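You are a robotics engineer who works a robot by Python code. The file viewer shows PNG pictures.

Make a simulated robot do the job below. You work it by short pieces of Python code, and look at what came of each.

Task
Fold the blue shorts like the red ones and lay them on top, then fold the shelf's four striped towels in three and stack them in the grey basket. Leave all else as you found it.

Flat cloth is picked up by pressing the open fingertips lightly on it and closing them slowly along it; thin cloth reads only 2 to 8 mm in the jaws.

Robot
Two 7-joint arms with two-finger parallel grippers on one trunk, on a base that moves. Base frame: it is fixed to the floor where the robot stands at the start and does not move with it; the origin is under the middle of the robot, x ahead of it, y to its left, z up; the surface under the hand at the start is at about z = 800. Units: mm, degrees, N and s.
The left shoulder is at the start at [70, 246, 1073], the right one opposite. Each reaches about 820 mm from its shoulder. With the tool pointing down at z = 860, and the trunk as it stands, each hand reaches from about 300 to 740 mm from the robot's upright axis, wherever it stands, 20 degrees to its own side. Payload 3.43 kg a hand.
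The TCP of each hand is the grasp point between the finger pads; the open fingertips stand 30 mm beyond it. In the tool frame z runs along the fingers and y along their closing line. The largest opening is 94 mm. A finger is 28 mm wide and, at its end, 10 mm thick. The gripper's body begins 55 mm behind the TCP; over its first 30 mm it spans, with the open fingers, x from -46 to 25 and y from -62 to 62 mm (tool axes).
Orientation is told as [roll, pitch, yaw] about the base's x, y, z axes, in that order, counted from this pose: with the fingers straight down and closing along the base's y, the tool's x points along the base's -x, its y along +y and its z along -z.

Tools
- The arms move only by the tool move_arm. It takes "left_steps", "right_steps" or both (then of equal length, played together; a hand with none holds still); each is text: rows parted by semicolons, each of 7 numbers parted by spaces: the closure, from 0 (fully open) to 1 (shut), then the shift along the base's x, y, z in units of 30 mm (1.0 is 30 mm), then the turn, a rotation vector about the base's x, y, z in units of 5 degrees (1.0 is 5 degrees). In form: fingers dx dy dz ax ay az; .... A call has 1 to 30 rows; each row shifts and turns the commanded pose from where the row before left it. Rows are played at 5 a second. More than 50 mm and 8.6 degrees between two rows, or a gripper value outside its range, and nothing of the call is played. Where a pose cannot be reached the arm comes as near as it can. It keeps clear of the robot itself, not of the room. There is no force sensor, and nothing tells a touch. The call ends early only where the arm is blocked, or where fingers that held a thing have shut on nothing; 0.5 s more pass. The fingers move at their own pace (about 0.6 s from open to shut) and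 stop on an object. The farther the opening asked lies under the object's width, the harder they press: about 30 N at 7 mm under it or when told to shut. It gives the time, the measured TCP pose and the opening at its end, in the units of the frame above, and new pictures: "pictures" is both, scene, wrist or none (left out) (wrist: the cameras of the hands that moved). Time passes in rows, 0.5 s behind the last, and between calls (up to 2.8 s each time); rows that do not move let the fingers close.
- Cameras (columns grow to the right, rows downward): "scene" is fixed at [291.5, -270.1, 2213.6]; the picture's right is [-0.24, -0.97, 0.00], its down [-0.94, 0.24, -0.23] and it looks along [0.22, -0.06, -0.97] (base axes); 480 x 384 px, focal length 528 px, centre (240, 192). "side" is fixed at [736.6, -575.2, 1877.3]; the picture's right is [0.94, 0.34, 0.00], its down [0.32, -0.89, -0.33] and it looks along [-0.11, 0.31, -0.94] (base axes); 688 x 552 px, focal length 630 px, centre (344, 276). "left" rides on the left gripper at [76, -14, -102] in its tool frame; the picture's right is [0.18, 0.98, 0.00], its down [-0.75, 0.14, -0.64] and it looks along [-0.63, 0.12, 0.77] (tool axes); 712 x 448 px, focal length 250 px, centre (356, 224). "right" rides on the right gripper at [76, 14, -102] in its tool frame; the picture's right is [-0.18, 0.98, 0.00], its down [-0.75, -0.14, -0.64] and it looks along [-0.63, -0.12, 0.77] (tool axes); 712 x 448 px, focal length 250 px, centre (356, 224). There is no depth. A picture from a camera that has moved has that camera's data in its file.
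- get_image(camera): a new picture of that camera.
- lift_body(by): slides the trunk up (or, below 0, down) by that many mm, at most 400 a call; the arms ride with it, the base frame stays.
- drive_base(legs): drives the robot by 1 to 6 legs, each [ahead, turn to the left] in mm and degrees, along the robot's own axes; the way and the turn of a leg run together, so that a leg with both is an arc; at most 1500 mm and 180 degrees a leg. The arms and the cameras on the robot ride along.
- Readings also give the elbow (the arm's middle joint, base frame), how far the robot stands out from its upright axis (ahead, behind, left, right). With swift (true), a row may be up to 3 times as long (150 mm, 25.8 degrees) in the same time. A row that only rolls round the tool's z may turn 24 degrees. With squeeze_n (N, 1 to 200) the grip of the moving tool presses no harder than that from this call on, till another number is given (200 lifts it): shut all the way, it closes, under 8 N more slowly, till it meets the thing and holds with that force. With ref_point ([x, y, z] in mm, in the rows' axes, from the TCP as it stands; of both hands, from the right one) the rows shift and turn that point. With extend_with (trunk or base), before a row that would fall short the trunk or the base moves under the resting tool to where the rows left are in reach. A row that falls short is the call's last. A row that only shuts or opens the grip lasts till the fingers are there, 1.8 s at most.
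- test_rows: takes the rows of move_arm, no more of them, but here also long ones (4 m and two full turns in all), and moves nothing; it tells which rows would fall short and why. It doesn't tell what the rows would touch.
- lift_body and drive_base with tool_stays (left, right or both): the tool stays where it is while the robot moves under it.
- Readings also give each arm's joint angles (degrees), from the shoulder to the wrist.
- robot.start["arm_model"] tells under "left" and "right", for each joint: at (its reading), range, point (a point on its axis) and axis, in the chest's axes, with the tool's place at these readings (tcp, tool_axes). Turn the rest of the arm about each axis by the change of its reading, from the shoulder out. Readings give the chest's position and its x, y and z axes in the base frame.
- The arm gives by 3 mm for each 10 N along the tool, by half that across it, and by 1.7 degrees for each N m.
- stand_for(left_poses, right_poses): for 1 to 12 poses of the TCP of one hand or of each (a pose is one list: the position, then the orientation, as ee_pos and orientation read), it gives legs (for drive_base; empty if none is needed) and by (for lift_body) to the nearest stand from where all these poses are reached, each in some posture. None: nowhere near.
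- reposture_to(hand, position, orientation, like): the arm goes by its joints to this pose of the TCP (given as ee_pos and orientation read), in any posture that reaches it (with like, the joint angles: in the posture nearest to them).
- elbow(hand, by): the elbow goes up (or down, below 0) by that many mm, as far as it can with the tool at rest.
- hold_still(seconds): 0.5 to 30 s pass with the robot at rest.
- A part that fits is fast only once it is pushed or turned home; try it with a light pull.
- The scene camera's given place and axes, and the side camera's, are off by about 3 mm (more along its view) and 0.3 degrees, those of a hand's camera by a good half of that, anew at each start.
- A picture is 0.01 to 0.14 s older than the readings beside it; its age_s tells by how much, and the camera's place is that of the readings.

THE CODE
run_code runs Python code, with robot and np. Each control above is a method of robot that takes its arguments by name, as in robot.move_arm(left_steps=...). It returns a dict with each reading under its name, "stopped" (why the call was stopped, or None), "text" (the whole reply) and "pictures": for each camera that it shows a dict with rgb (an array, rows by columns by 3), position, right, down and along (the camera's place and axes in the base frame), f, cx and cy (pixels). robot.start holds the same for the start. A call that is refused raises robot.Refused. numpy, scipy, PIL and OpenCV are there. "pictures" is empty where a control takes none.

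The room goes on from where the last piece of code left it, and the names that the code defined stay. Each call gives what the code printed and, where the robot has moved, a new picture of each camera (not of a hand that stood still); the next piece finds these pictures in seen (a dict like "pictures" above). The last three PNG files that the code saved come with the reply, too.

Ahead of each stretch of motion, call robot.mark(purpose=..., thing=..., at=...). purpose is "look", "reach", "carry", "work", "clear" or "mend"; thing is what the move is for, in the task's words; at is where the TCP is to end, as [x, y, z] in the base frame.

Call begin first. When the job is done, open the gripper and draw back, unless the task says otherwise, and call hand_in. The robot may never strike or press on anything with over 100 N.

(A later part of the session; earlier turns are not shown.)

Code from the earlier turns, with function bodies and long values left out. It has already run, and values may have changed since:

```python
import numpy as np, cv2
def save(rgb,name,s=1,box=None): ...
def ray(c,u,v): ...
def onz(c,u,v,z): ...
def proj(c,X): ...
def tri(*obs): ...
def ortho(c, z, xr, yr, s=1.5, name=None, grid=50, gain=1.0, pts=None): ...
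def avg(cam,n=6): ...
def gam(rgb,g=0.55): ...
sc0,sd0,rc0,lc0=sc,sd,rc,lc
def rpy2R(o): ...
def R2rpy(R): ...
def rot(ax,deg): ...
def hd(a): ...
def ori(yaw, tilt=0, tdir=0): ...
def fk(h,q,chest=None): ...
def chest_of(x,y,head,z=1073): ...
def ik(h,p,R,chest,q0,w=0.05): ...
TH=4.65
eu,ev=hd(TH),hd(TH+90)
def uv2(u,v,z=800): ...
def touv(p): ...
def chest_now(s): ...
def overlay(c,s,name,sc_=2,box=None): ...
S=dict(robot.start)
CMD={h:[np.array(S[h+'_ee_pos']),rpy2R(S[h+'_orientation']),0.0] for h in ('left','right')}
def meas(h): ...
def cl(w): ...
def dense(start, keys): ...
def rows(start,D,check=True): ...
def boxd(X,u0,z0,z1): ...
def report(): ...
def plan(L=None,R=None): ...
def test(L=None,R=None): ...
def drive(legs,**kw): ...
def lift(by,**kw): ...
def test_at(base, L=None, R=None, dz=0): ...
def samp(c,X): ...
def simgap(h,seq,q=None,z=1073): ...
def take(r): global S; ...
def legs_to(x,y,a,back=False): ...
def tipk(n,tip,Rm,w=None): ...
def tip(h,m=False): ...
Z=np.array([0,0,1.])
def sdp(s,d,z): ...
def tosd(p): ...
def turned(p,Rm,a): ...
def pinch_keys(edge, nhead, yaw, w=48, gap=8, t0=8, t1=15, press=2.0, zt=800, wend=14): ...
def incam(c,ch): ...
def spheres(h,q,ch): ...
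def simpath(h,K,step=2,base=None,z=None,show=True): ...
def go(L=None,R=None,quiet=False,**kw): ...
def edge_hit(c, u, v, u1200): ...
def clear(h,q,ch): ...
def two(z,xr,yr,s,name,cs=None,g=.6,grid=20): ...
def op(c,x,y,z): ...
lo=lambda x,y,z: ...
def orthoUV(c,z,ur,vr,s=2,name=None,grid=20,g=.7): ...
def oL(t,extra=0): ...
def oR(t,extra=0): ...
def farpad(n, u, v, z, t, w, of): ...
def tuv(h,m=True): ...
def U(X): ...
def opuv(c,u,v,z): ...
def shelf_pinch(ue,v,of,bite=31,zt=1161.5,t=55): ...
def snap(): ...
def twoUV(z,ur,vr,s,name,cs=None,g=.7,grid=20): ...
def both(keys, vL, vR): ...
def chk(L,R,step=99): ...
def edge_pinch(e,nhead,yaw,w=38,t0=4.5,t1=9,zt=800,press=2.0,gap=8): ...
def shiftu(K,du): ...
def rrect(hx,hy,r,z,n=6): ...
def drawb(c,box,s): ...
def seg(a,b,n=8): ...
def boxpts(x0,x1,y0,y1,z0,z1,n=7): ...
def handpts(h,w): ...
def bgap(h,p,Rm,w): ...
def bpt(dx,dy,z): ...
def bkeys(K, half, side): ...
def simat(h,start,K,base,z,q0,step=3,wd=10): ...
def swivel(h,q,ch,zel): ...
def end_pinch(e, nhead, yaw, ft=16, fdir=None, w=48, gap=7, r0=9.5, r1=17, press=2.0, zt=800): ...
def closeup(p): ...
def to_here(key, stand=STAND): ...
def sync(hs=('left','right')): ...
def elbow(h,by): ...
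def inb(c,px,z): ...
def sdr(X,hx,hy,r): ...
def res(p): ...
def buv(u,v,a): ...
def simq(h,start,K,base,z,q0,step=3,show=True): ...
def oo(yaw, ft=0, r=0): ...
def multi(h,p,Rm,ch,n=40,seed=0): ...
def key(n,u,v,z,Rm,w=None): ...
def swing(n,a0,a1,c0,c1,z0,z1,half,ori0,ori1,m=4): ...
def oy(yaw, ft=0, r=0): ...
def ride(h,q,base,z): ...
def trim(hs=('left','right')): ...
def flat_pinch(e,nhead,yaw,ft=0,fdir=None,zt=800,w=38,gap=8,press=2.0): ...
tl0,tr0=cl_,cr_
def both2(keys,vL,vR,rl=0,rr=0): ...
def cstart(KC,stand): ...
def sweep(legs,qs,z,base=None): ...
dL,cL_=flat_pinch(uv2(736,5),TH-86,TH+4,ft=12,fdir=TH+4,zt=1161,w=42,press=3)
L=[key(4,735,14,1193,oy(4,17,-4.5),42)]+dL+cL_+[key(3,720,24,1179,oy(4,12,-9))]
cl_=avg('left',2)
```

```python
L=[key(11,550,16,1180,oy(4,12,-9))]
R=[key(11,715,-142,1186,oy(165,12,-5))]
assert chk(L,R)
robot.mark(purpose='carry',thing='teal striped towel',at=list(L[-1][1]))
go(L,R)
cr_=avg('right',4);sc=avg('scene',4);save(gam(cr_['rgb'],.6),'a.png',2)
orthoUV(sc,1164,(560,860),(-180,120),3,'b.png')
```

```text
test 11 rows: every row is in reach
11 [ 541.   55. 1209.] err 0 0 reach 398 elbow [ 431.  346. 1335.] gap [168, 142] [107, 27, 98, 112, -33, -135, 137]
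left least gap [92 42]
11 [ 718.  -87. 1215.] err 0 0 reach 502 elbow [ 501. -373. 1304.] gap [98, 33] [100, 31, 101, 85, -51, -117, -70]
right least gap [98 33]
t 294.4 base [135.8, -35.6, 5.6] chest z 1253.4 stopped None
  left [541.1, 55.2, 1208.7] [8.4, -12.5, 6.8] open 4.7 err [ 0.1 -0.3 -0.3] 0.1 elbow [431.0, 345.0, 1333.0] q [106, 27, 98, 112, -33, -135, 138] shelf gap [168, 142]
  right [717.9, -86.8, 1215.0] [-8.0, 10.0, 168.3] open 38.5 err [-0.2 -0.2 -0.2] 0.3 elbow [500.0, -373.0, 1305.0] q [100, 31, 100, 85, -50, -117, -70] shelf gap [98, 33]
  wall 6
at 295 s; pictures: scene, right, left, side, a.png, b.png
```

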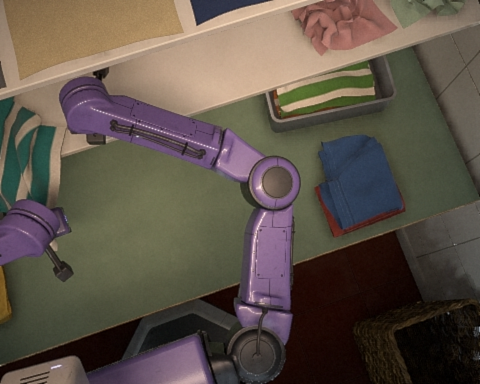

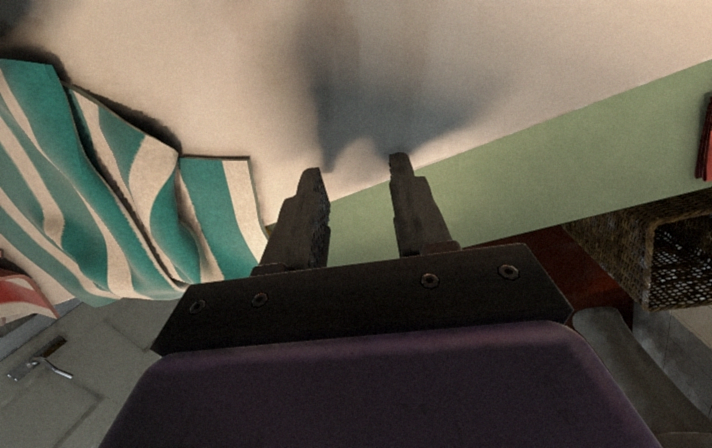

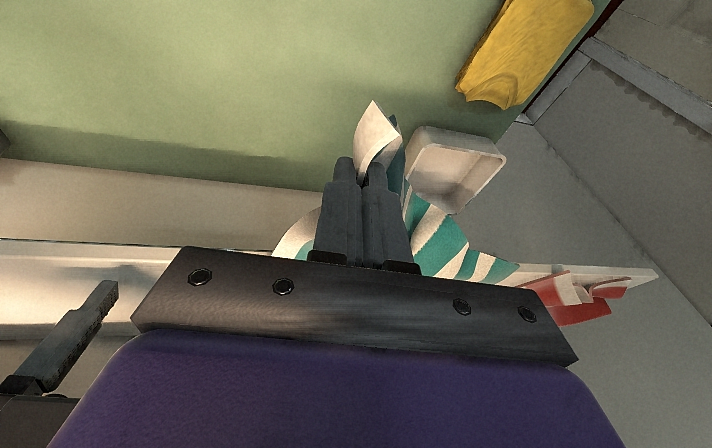

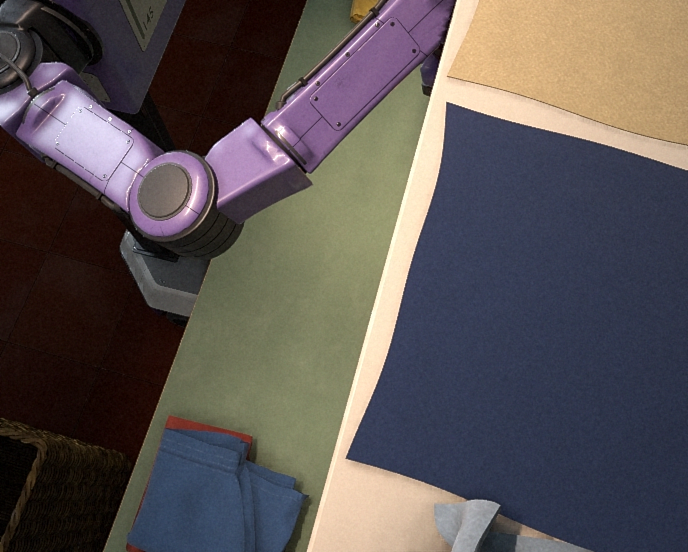

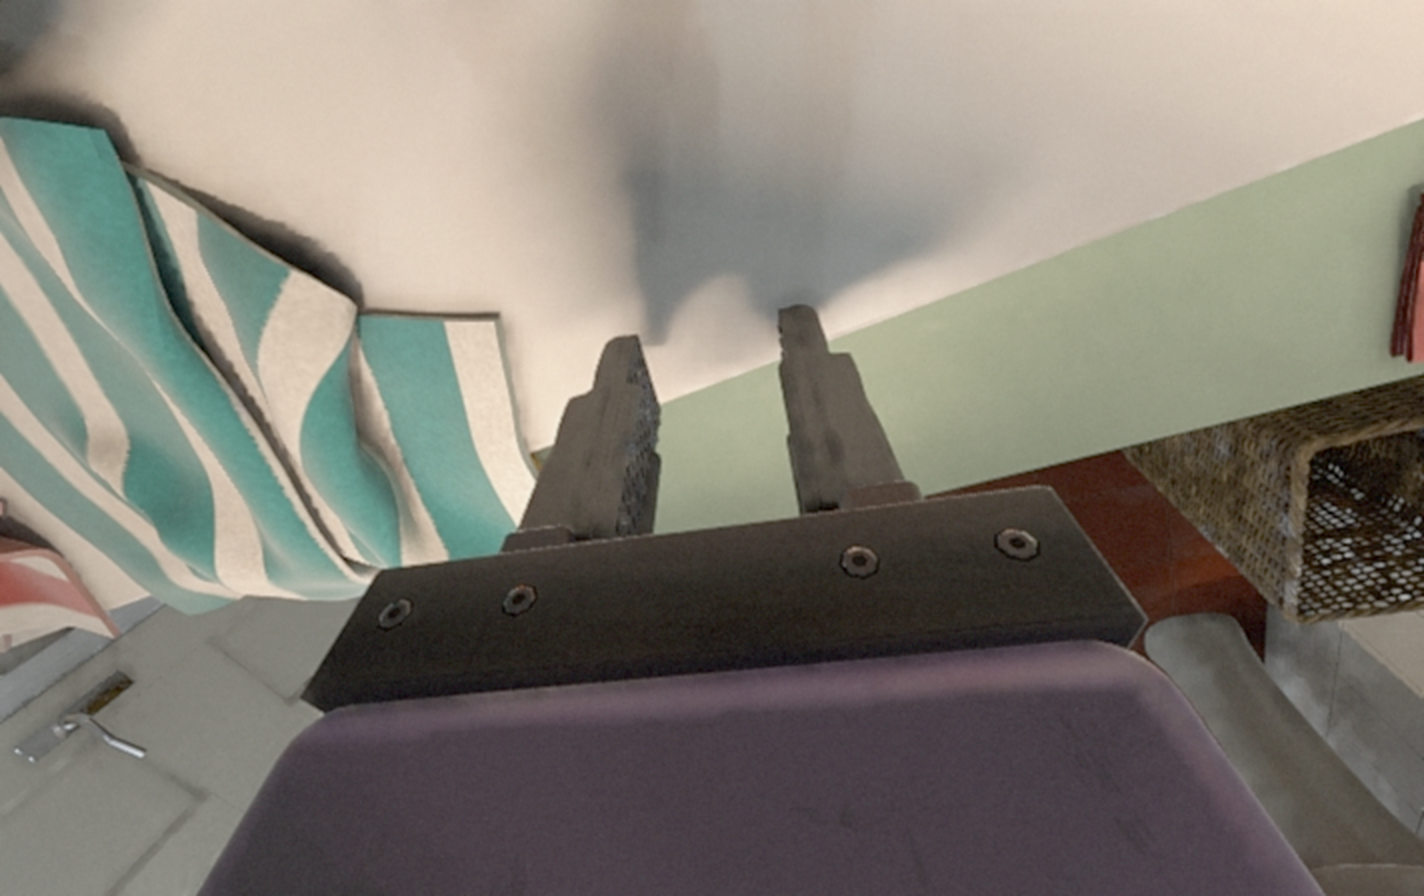

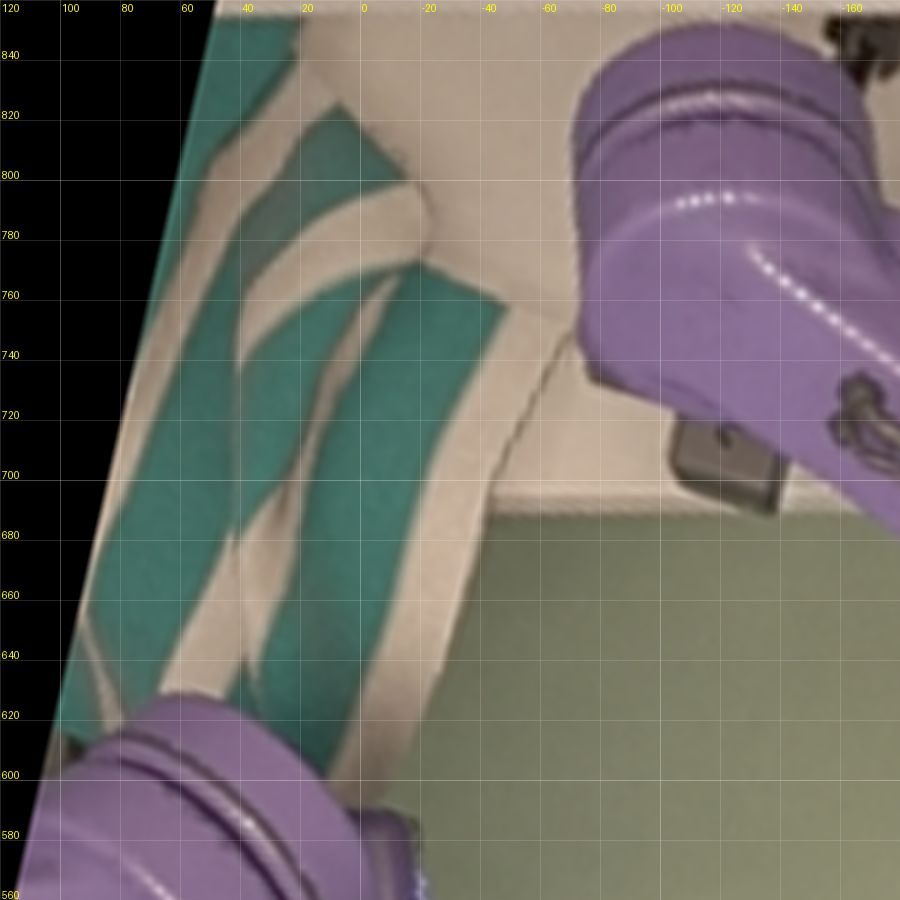

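```python
for p in [(499,314),(504,360),(513,405),(522,440),(362,312),(445,316),(665,402),(825,340)]:
    print(p,U(onz(cr_,p[0]/2,p[1]/2,1163)).round(1))
print(tuv('left'))
```

```text
(499, 314) [ 755.   -69.3 1163. ]
(504, 360) [ 739.9  -59.6 1163. ]
(513, 405) [ 722.8  -50.8 1163. ]
(522, 440) [ 707.9  -44.2 1163. ]
(362, 312) [ 777.6  -17.1 1163. ]
(445, 316) [ 762.8  -48.6 1163. ]
(665, 402) [ 701.5 -110.6 1163. ]
(825, 340) [ 702.1 -173.1 1163. ]
[ 550.    15.8 1179.7]
at 295 s; pictures: none, as the robot has not moved
```

```python
dR,cR_=flat_pinch(uv2(729.5,-55),TH-119,TH+151,ft=6,fdir=TH-29,zt=1161,press=3)
dR[0]=(5,)+dR[0][1:]
print([U(k_[1]+30*k_[2][:,2]).round(1) for k_ in dR+cR_])
up=(3,cR_[-1][1]+Z*14-eu*8,cR_[-1][2],None)
pre=[key(3,728,-75,1183,dR[0][2])];dR[0]=(3,)+dR[0][1:]
assert chk(None,pre+dR+cR_+[up])
robot.mark(purpose='reach',thing='teal striped towel',at=list(cR_[-1][1]))
go(None,pre+dR,quiet=True);print(tuv('right'),meas('right')[0]-CMD['right'][0])
go(None,cR_+[up]);print(tuv('right'))
cr_=avg('right',3);save(gam(cr_['rgb'],.45),'a.png',7,(280,100,430,210))
```

```text
[array([ 736.6,  -46.3, 1168.6]), array([ 736.6,  -46.3, 1161.6]), array([ 741.4,  -37.6, 1161.2]), array([ 741.4,  -37.6, 1161.2]), array([ 741.4,  -37.6, 1161.2])]
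test 19 rows: every row is in reach
19 [ 729.   19. 1205.] err 0 0 reach 560 elbow [ 515. -271. 1317.] gap [86, 42] [102, 10, 96, 64, -51, -113, -58]
right least gap [72 31]
[ 736.6  -46.  1164.2] [-0.09306649  0.22215462  2.57452244]
t 300.7 base [135.8, -35.6, 5.6] chest z 1254.2 stopped None
  left [541.9, 55.7, 1208.5] [8.3, -12.5, 6.8] open 4.7 err [ 0.9  0.2 -0.5] 0.1 elbow [431.0, 346.0, 1333.0] q [106, 27, 98, 112, -33, -135, 138] shelf gap [167, 142]
  right [729.4, 19.1, 1203.9] [-9.0, 5.6, 154.7] open 4.7 err [ 0.1  0.1 -0.7] 0.3 elbow [515.0, -271.0, 1317.0] q [102, 10, 96, 64, -50, -113, -58] shelf gap [87, 42]
  wall 8
[ 733.4  -37.5 1174.4]
at 301 s; pictures: scene, right, side, a.png
```

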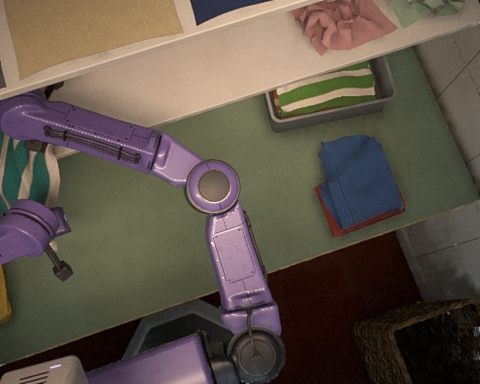

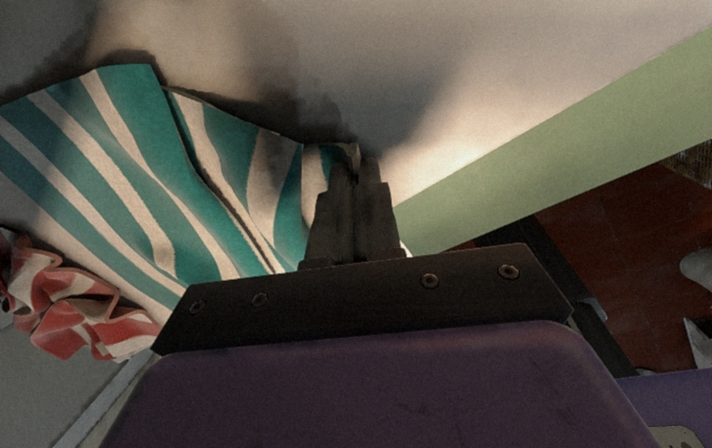

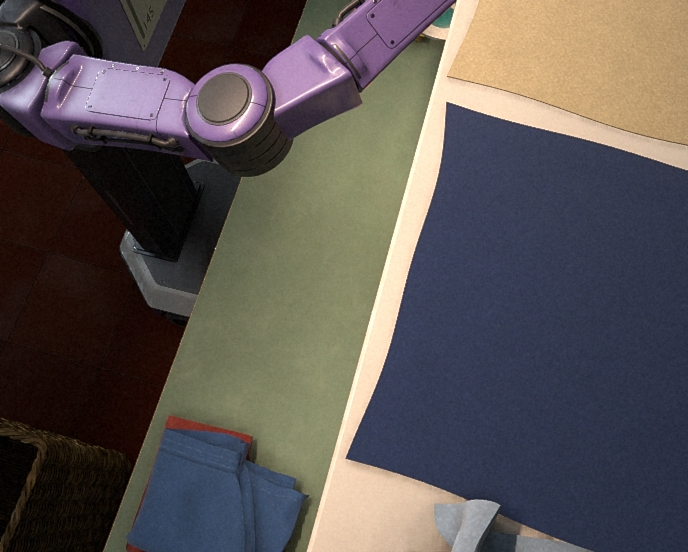

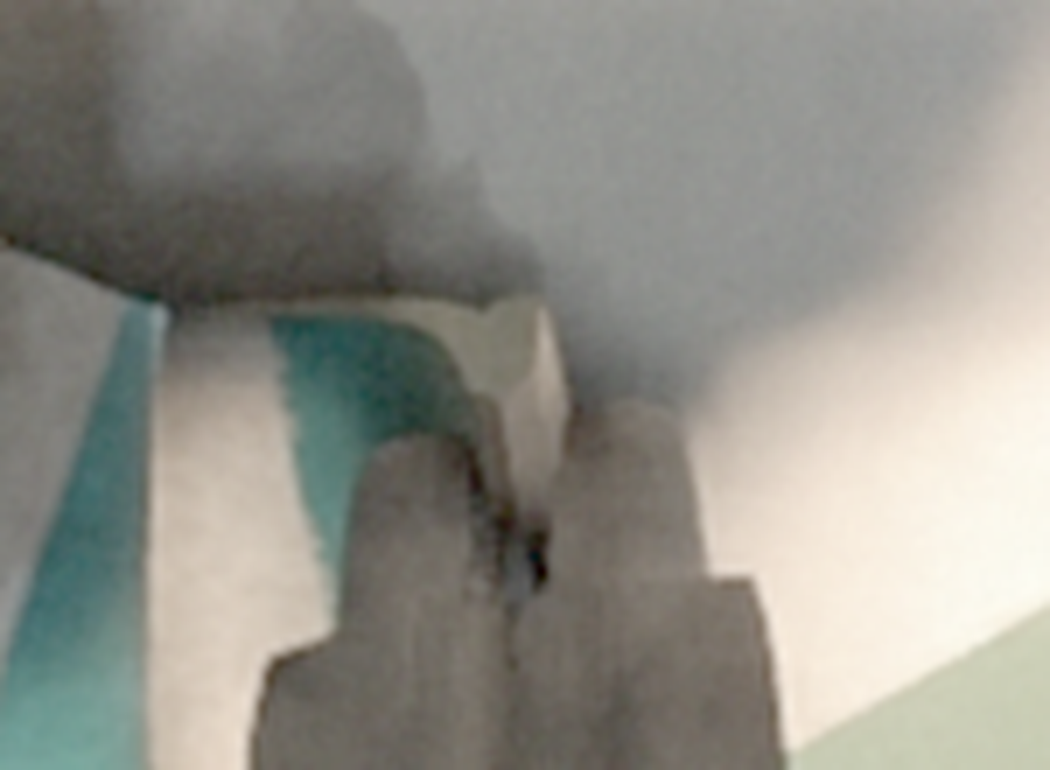

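```python
a_,b_=tuv('left',False),tuv('right',False);c0=(a_[:2]+b_[:2])/2;d_=a_-b_;a0=np.degrees(np.arctan2(d_[1],d_[0]));print(c0,a0,np.linalg.norm(d_))
o0={h:CMD[h][1] for h in CMD};o1={'left':rot(eu,-8)@oL(22),'right':rot(eu,-3)@oR(22)}
SW=swing(4,a0,90,c0,(560,-50),1178,1215,98,o0,o1)
L=SW['left']+[key(8,525,40,1335,o1['left'])];R=SW['right']+[key(8,525,-160,1335,o1['right'])]
t=test(L,R)
for h,K in (('left',L),('right',R)): simq(h,CMD[h],K,S['robot x, y, heading'],S['chest position'][2],S[h+'_joint angles'],step=8)
assert 'every row' in t['text']
robot.mark(purpose='carry',thing='teal striped towel',at=list(uv2(460,40,1360)))
go(L,R)
```

```text
[641.7 -10.8] 163.7086093487926 191.13231019375033
test 24 rows: every row is in reach
  8 [ 542.   48. 1196.] err 0 0 reach 346 elbow [ 448.  349. 1279.] gap [193, 174] [93, 35, 115, 124, -35, -147, 101]
  16 [ 560.   48. 1215.] err 0 0 reach 346 elbow [ 451.  338. 1208.] gap [179, 152] [75, 31, 135, 124, -32, -162, 60]
  24 [ 525.   40. 1335.] err 0 0 reach 397 elbow [ 444.  336. 1334.] gap [235, 131] [104, 31, 128, 113, -13, -158, 63]
left least lower, top, -err, -ang, joint margin [172. 130.  -0.  -0.   2.]
  8 [ 660. -109. 1196.] err 0 0 reach 452 elbow [ 451. -417. 1350.] gap [126, 59] [112, 32, 90, 99, -50, -108, -18]
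  16 [ 560. -148. 1215.] err 0 0 reach 353 elbow [ 394. -462. 1397.] gap [194, 153] [129, 42, 82, 123, -43, -109, 24]
  24 [ 525. -160. 1335.] err 0 0 reach 396 elbow [ 349. -458. 1446.] gap [311, 131] [145, 41, 85, 113, -19, -123, 24]
right least lower, top, -err, -ang, joint margin [88. 35. -0. -0. 21.]
t 306.0 base [135.7, -35.6, 5.6] chest z 1253.3 stopped None
  left [508.9, 84.9, 1362.4] [22.0, -8.1, -85.2] open 4.7 err [ 0.4 -0.5 -0.1] 0.2 elbow [387.0, 389.0, 1367.0] q [114, 37, 117, 113, -22, -138, 44] shelf gap [275, 131]
  right [524.4, -116.1, 1362.4] [-22.0, 3.0, 95.0] open 4.4 err [-0.5  0.3 -0.4] 0.4 elbow [386.0, -429.0, 1446.0] q [145, 41, 86, 113, -19, -123, 24] shelf gap [312, 132]
  wall 15
at 306 s; pictures: scene, right, left, side
```

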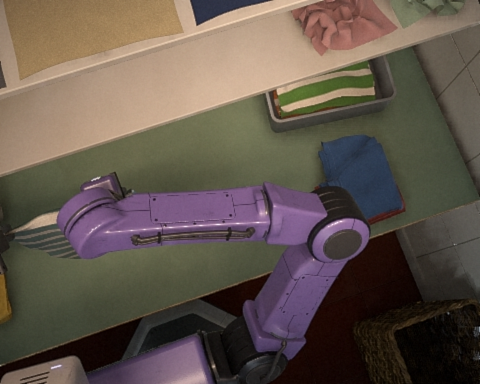

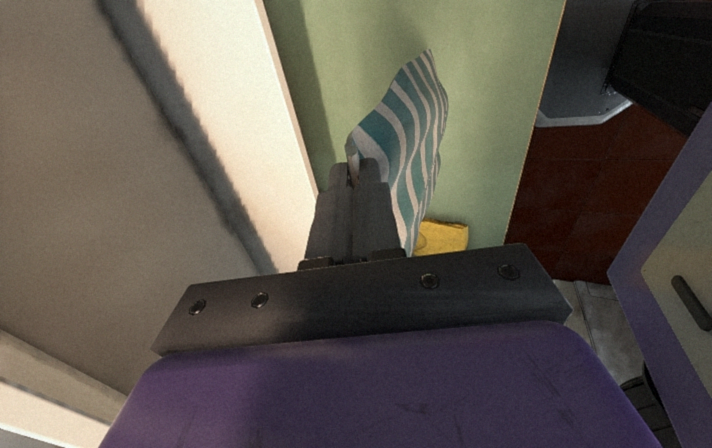

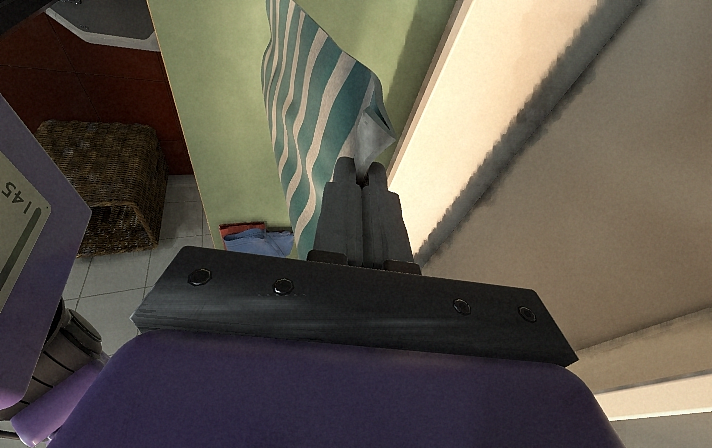

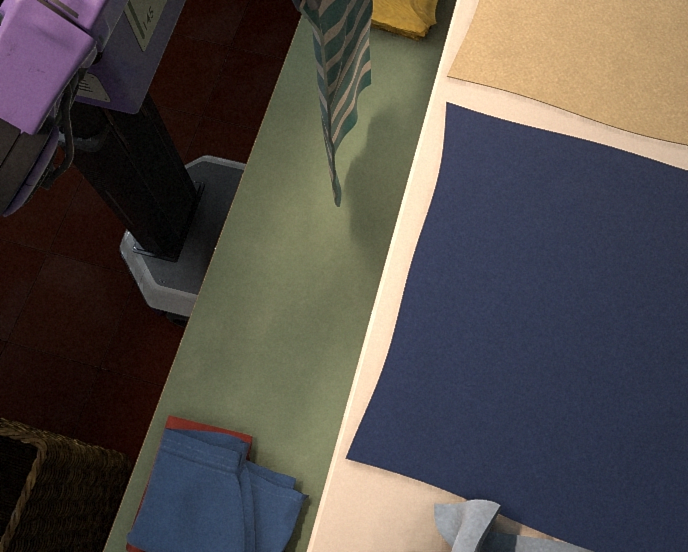

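```python
trim()
vL,vR=42,-162
L,R=both2([(5,600,1318,30,None),(6,674,1298,35,None)],vL,vR,-5,0)
assert chk(L,R)
robot.mark(purpose='carry',thing='teal striped towel',at=list(uv2(400,vL,1060)))
go(L,R)
sc=avg('scene',3);cl_=avg('left',2);cr_=avg('right',2);sd=avg('side',2)
save(gam(sc['rgb'],.7),'a.png',7,(20,100,180,240))
```

```text
test 11 rows: every row is in reach
11 [ 651.   97. 1322.] err 0 0 reach 437 elbow [ 437.  355. 1284.] gap [192, 41] [93, 28, 125, 103, -60, -138, 26]
left least gap [192  41]
11 [ 668. -108. 1323.] err 0 0 reach 428 elbow [ 443. -420. 1392.] gap [207, 41] [125, 40, 88, 105, -56, -107, 10]
right least gap [207  41]
t 313.3 base [135.8, -35.6, 5.6] chest z 1253.9 stopped None
  left [651.7, 97.3, 1321.9] [34.7, -4.9, -85.8] open 4.7 err [ 0.6  0.1 -0.6] 0.6 elbow [431.0, 362.0, 1295.0] q [96, 30, 121, 103, -61, -133, 24] shelf gap [201, 40]
  right [667.8, -108.5, 1322.0] [-34.7, -0.2, 94.7] open 4.4 err [ 0.  -0.3 -0.6] 0.4 elbow [444.0, -420.0, 1390.0] q [125, 40, 88, 105, -56, -108, 10] shelf gap [207, 41]
  wall 7
at 318 s; pictures: scene, right, left, side, a.png
```

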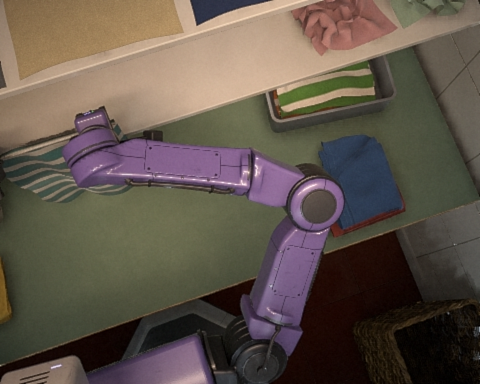

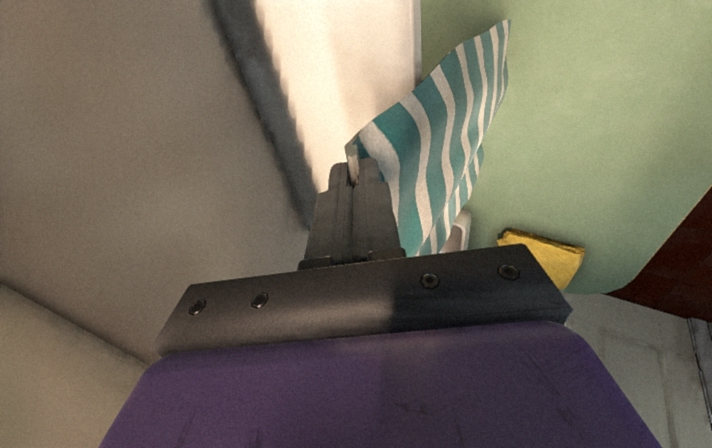

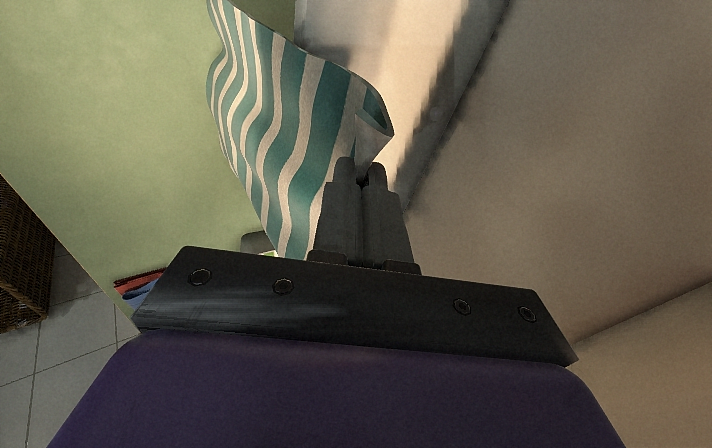

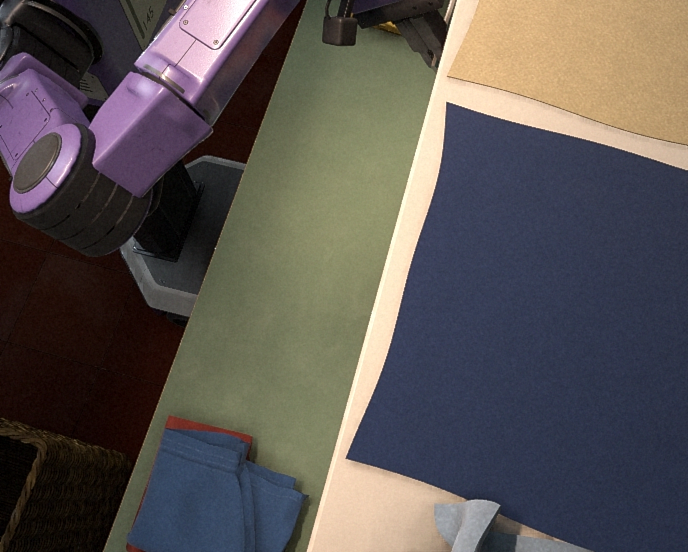

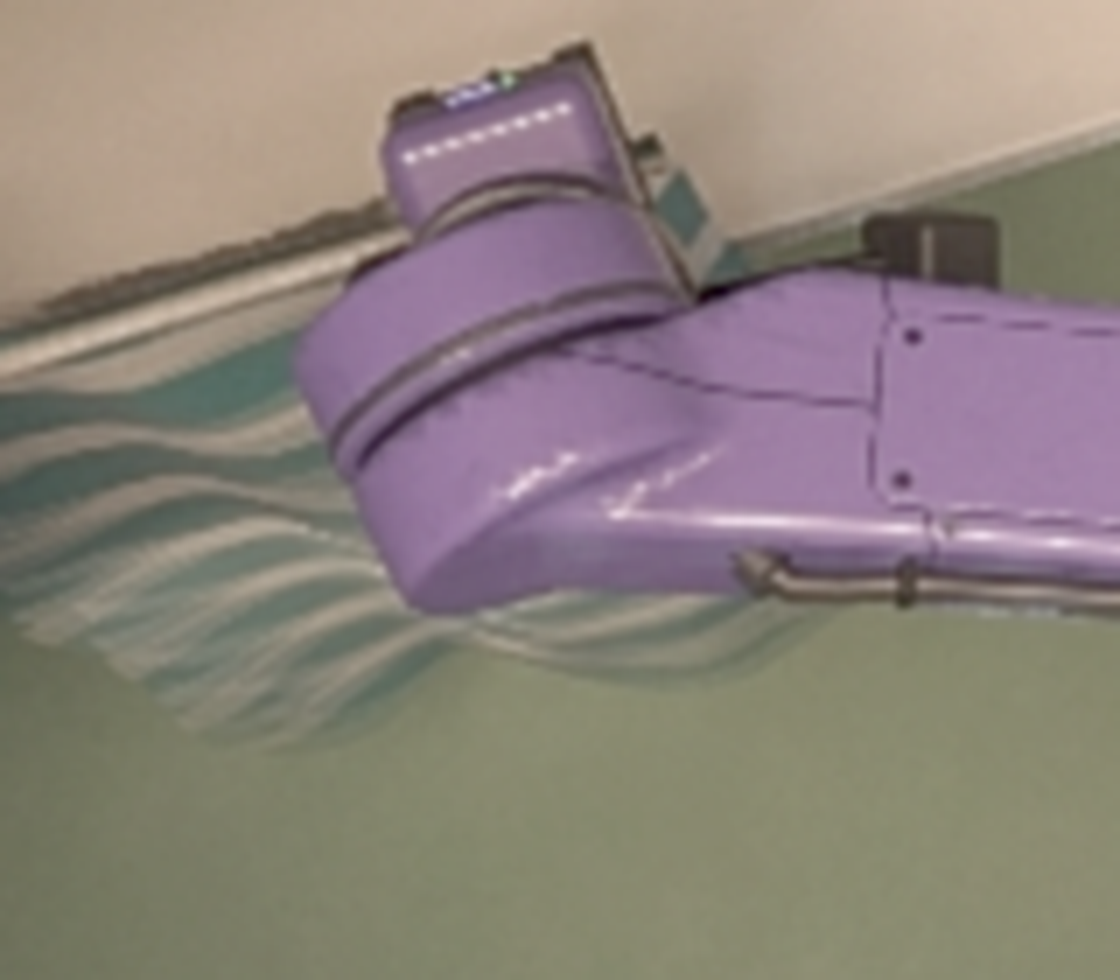

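```python
for z in (840,850,860): print(U(onz(cr_,510,19,z)).round(),U(onz(sc,57,207,z)).round(),U(onz(sc,115,198,z)).round())
vL,vR=43,-163
L,R=both2([(3,682,1260,35,None),(2,648,1238,34,None),(2,595,1205,29,None),(3,530,1151,20,None),(4,450,1078,5,None),(4,390,1018,-14,None)],vL,vR,-4,0)
assert chk(L,R,6)
go(L,R)
sc=avg('scene',4);sd=avg('side',4)
twoUV(803,(300,760),(-280,160),1.7,'a.png')
```

```text
[ 684. -187.  840.] [690.  78. 840.] [664. -74. 840.]
[ 682. -188.  850.] [687.  75. 850.] [662. -76. 850.]
[ 680. -189.  860.] [684.  73. 860.] [659. -78. 860.]
test 18 rows: every row is in reach
6 [ 601.   94. 1248.] err 0 0 reach 371 elbow [ 416.  390. 1268.] gap [172, 125] [90, 37, 117, 119, -61, -131, 32]
12 [ 477.   84. 1143.] err 0 0 reach 288 elbow [ 394.  416. 1243.] gap [180, 231] [85, 44, 110, 137, -50, -125, 44]
18 [ 392.   77. 1047.] err 0 0 reach 282 elbow [ 377.  420. 1182.] gap [205, 292] [69, 45, 103, 138, -47, -117, 40]
left least gap [169  46]
6 [ 617. -113. 1248.] err 0 0 reach 360 elbow [ 437. -445. 1370.] gap [171, 125] [122, 46, 85, 121, -60, -104, 19]
12 [ 494. -123. 1143.] err 0 0 reach 276 elbow [ 433. -461. 1350.] gap [180, 230] [119, 50, 80, 139, -50, -101, 30]
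18 [ 409. -130. 1047.] err 0 0 reach 270 elbow [ 455. -456. 1299.] gap [205, 248] [105, 49, 72, 141, -47, -94, 26]
right least gap [169  46]
t 322.0 base [135.7, -35.6, 5.6] chest z 1252.7 stopped None
  left [391.9, 77.0, 1046.9] [-13.6, -4.1, -85.4] open 4.7 err [-0.4 -0.1 -0.1] 0.4 elbow [377.0, 421.0, 1182.0] q [70, 46, 103, 138, -48, -117, 40] shelf gap [206, 293]
  right [409.5, -130.0, 1046.8] [13.8, -0.3, 94.4] open 4.4 err [ 0.3  0.3 -0.3] 0.4 elbow [455.0, -457.0, 1296.0] q [104, 50, 72, 141, -47, -94, 26] shelf gap [205, 250]
  wall 11
at 323 s; pictures: scene, right, left, side, a.png
```

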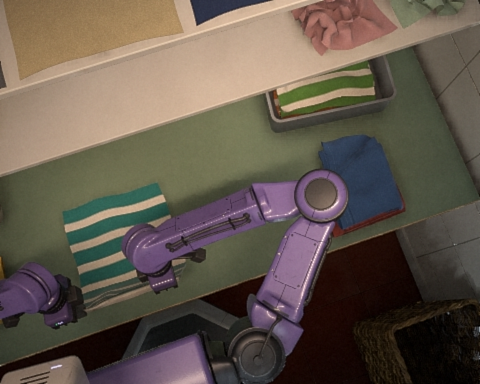

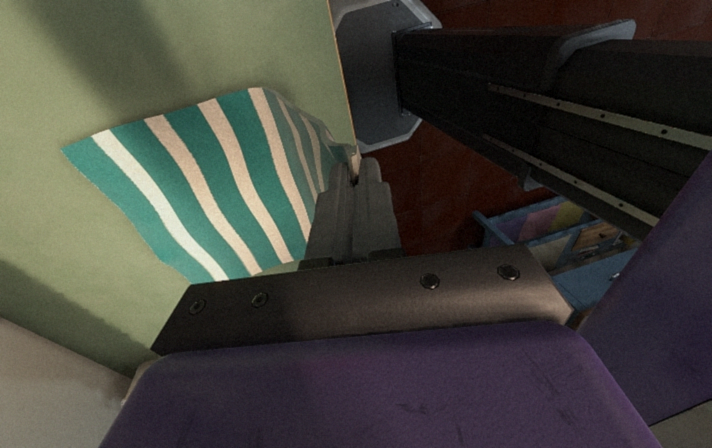

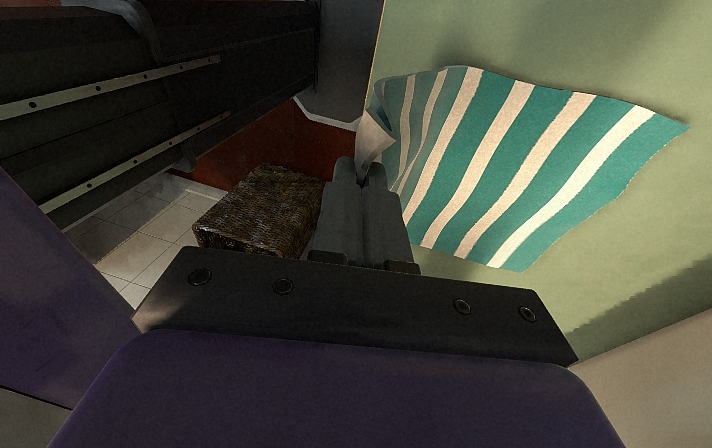

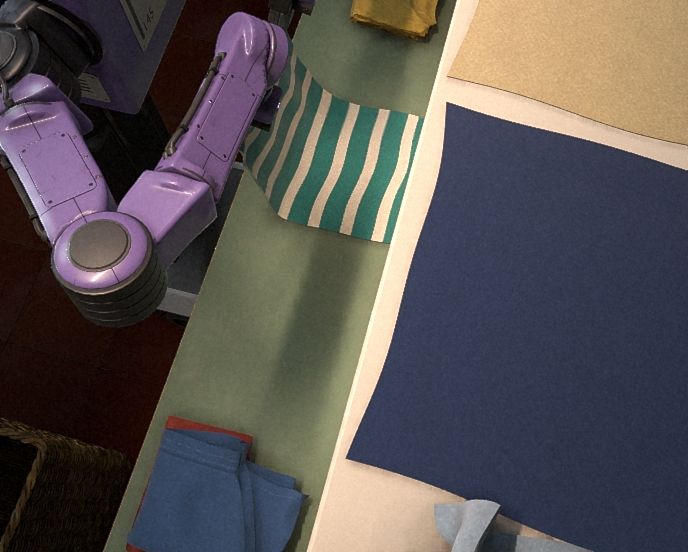

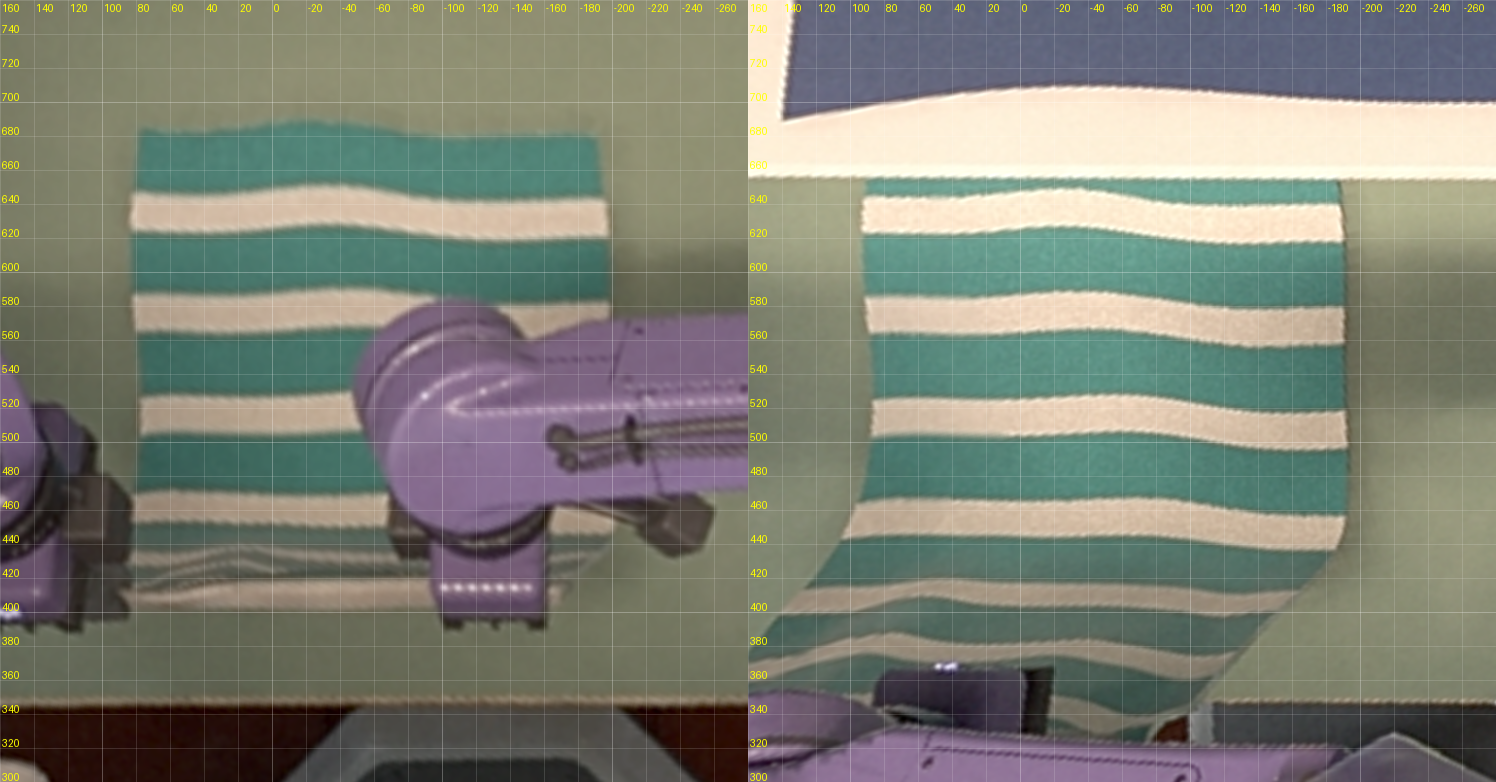

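```python
robot.mark(purpose='work',thing='teal striped towel',at=list(uv2(492,41,840)))
lift(-104)
vL,vR=41,-166
L,R=both2([(2,401,905,-25,None),(3,428,880,-37,None),(3,457,843,-46,None),(2,470,821,-50,None)],vL,vR,-3,0)
assert chk(L,R,6)
go(L,R)
sc=avg('scene',4);sd=avg('side',4)
twoUV(806,(320,720),(-280,160),1.7,'a.png')
```

```text
t 324.7 base [135.7, -35.6, 5.6] chest z 1150.9 stopped None
  left [391.6, 77.2, 943.7] [-13.5, -4.2, -85.4] open 4.7 err [0. 0. 0.] 0.0 elbow [375.0, 420.0, 1076.0] q [68, 46, 104, 138, -48, -118, 40] shelf gap [204, 375]
  right [408.6, -130.0, 943.5] [13.8, -0.3, 94.4] open 4.4 err [0. 0. 0.] 0.0 elbow [455.0, -457.0, 1192.0] q [104, 50, 73, 141, -47, -94, 26] shelf gap [202, 321]
test 10 rows: every row is in reach
6 [452.  79. 891.] err 0 0 reach 424 elbow [ 399.  383. 1050.] gap [108, 407] [65, 36, 99, 106, -27, -127, 26]
10 [488.  82. 840.] err 0 0 reach 500 elbow [ 413.  345. 1030.] gap [141, 442] [63, 28, 95, 85, -20, -134, 18]
left least gap [108 370]
6 [ 469. -128.  891.] err 0 0 reach 410 elbow [ 485. -417. 1147.] gap [108, 336] [92, 40, 69, 110, -25, -106, 7]
10 [ 505. -125.  840.] err 0 0 reach 487 elbow [ 501. -376. 1111.] gap [125, 357] [84, 31, 67, 89, -16, -114, 0]
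right least gap [108 324]
t 327.7 base [135.7, -35.6, 5.6] chest z 1148.7 stopped None
  left [487.8, 80.9, 841.1] [-50.1, -3.0, -85.6] open 4.7 err [-0.2 -0.9  0.8] 0.3 elbow [416.0, 345.0, 1032.0] q [64, 28, 94, 85, -20, -133, 18] shelf gap [140, 439]
  right [504.6, -125.5, 840.4] [49.7, 0.0, 94.9] open 4.4 err [-0.2 -0.   0.1] 0.4 elbow [503.0, -374.0, 1116.0] q [85, 30, 66, 90, -15, -112, -2] shelf gap [123, 352]
  wall 5
at 328 s; pictures: scene, right, left, side, a.png
```

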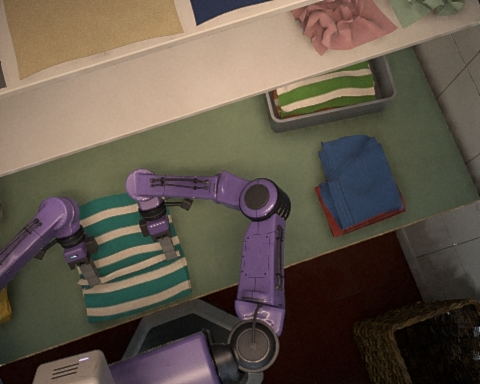

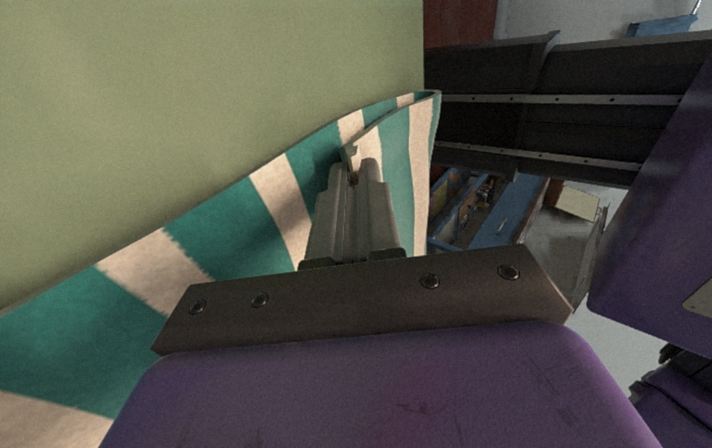

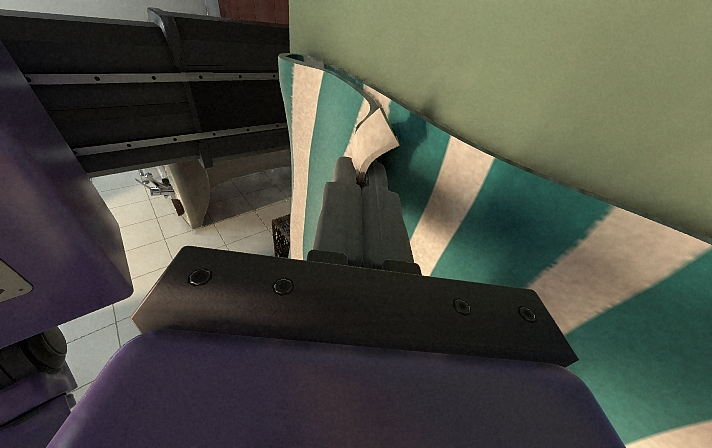

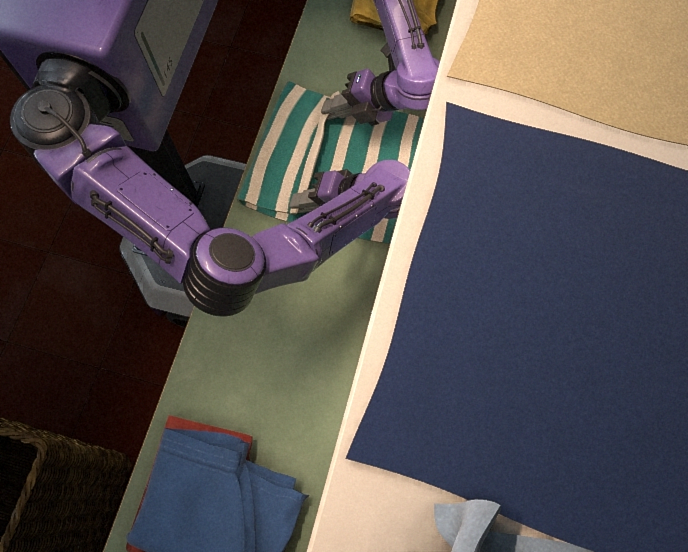

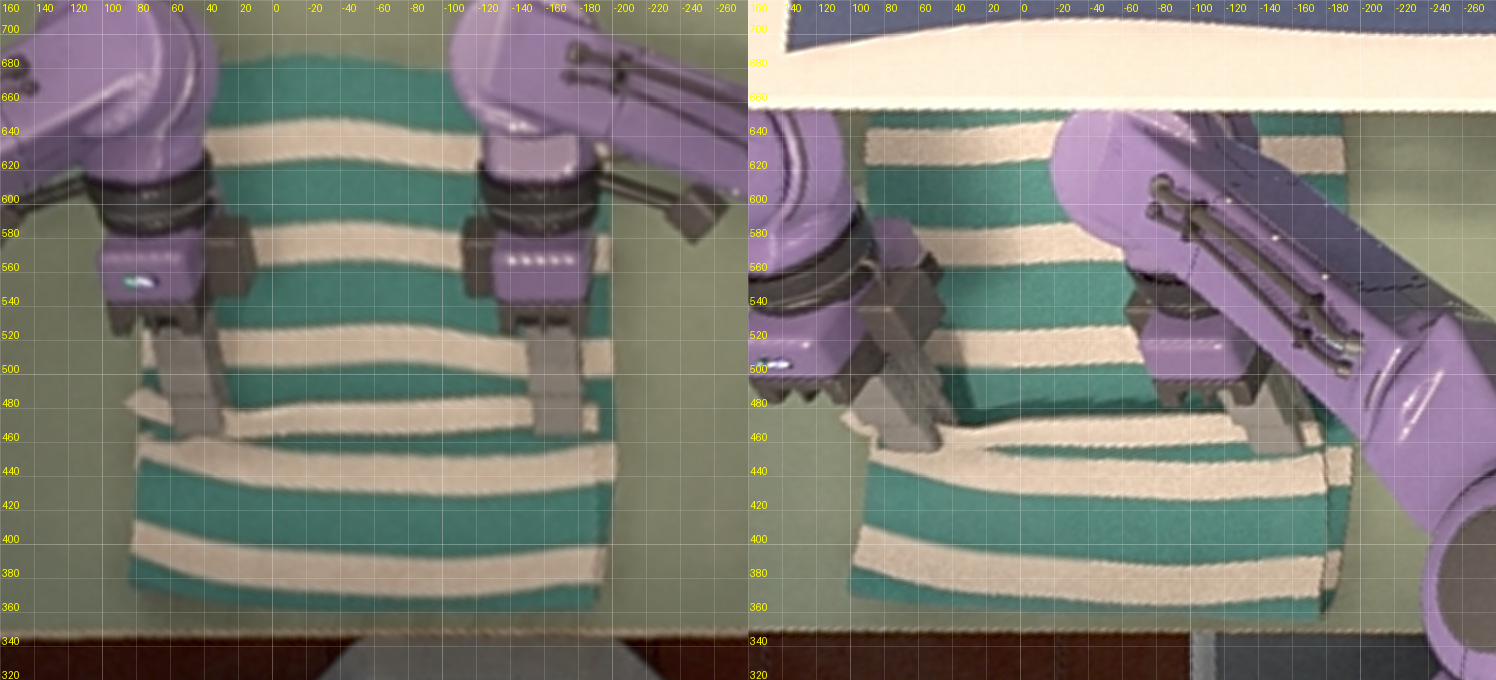

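```python
trim()
vL,vR=37,-173
K=[(2,470,819,-50,None),(3,465,825,-50,20),(3,520,829,-48,24)]
L=both2(shiftu(K,-5),vL,vR,-3,0)[0];R=both2(K,vL,vR)[1]
assert chk(L,R,6)
go(L,R)
sc=avg('scene',4);sd=avg('side',4)
twoUV(806,(320,720),(-280,160),1.7,'a.png')
```

```text
test 8 rows: every row is in reach
6 [494.  78. 846.] err 0 0 reach 502 elbow [ 418.  343. 1035.] gap [132, 435] [65, 27, 94, 85, -19, -133, 18]
8 [532.  81. 849.] err 0 0 reach 532 elbow [ 432.  323. 1044.] gap [119, 422] [67, 23, 94, 75, -17, -137, 16]
left least gap [119 422]
6 [ 516. -132.  846.] err 0 0 reach 490 elbow [ 502. -376. 1120.] gap [115, 349] [86, 31, 65, 88, -14, -114, -2]
8 [ 555. -128.  849.] err 0 0 reach 521 elbow [ 509. -356. 1121.] gap [95, 344] [87, 27, 66, 79, -11, -119, -3]
right least gap [ 95 344]
t 329.9 base [135.7, -35.6, 5.6] chest z 1149.7 stopped None
  left [532.9, 82.8, 847.5] [-48.5, -3.0, -85.5] open 24.2 err [ 0.5  1.3 -1.5] 0.5 elbow [432.0, 323.0, 1044.0] q [67, 23, 93, 74, -17, -138, 16] shelf gap [121, 422]
  right [555.4, -129.3, 848.3] [48.1, -0.2, 94.9] open 24.4 err [ 0.9 -0.8 -0.8] 0.3 elbow [509.0, -356.0, 1120.0] q [86, 27, 66, 79, -11, -119, -4] shelf gap [96, 345]
  wall 6
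at 330 s; pictures: scene, right, left, side, a.png
```

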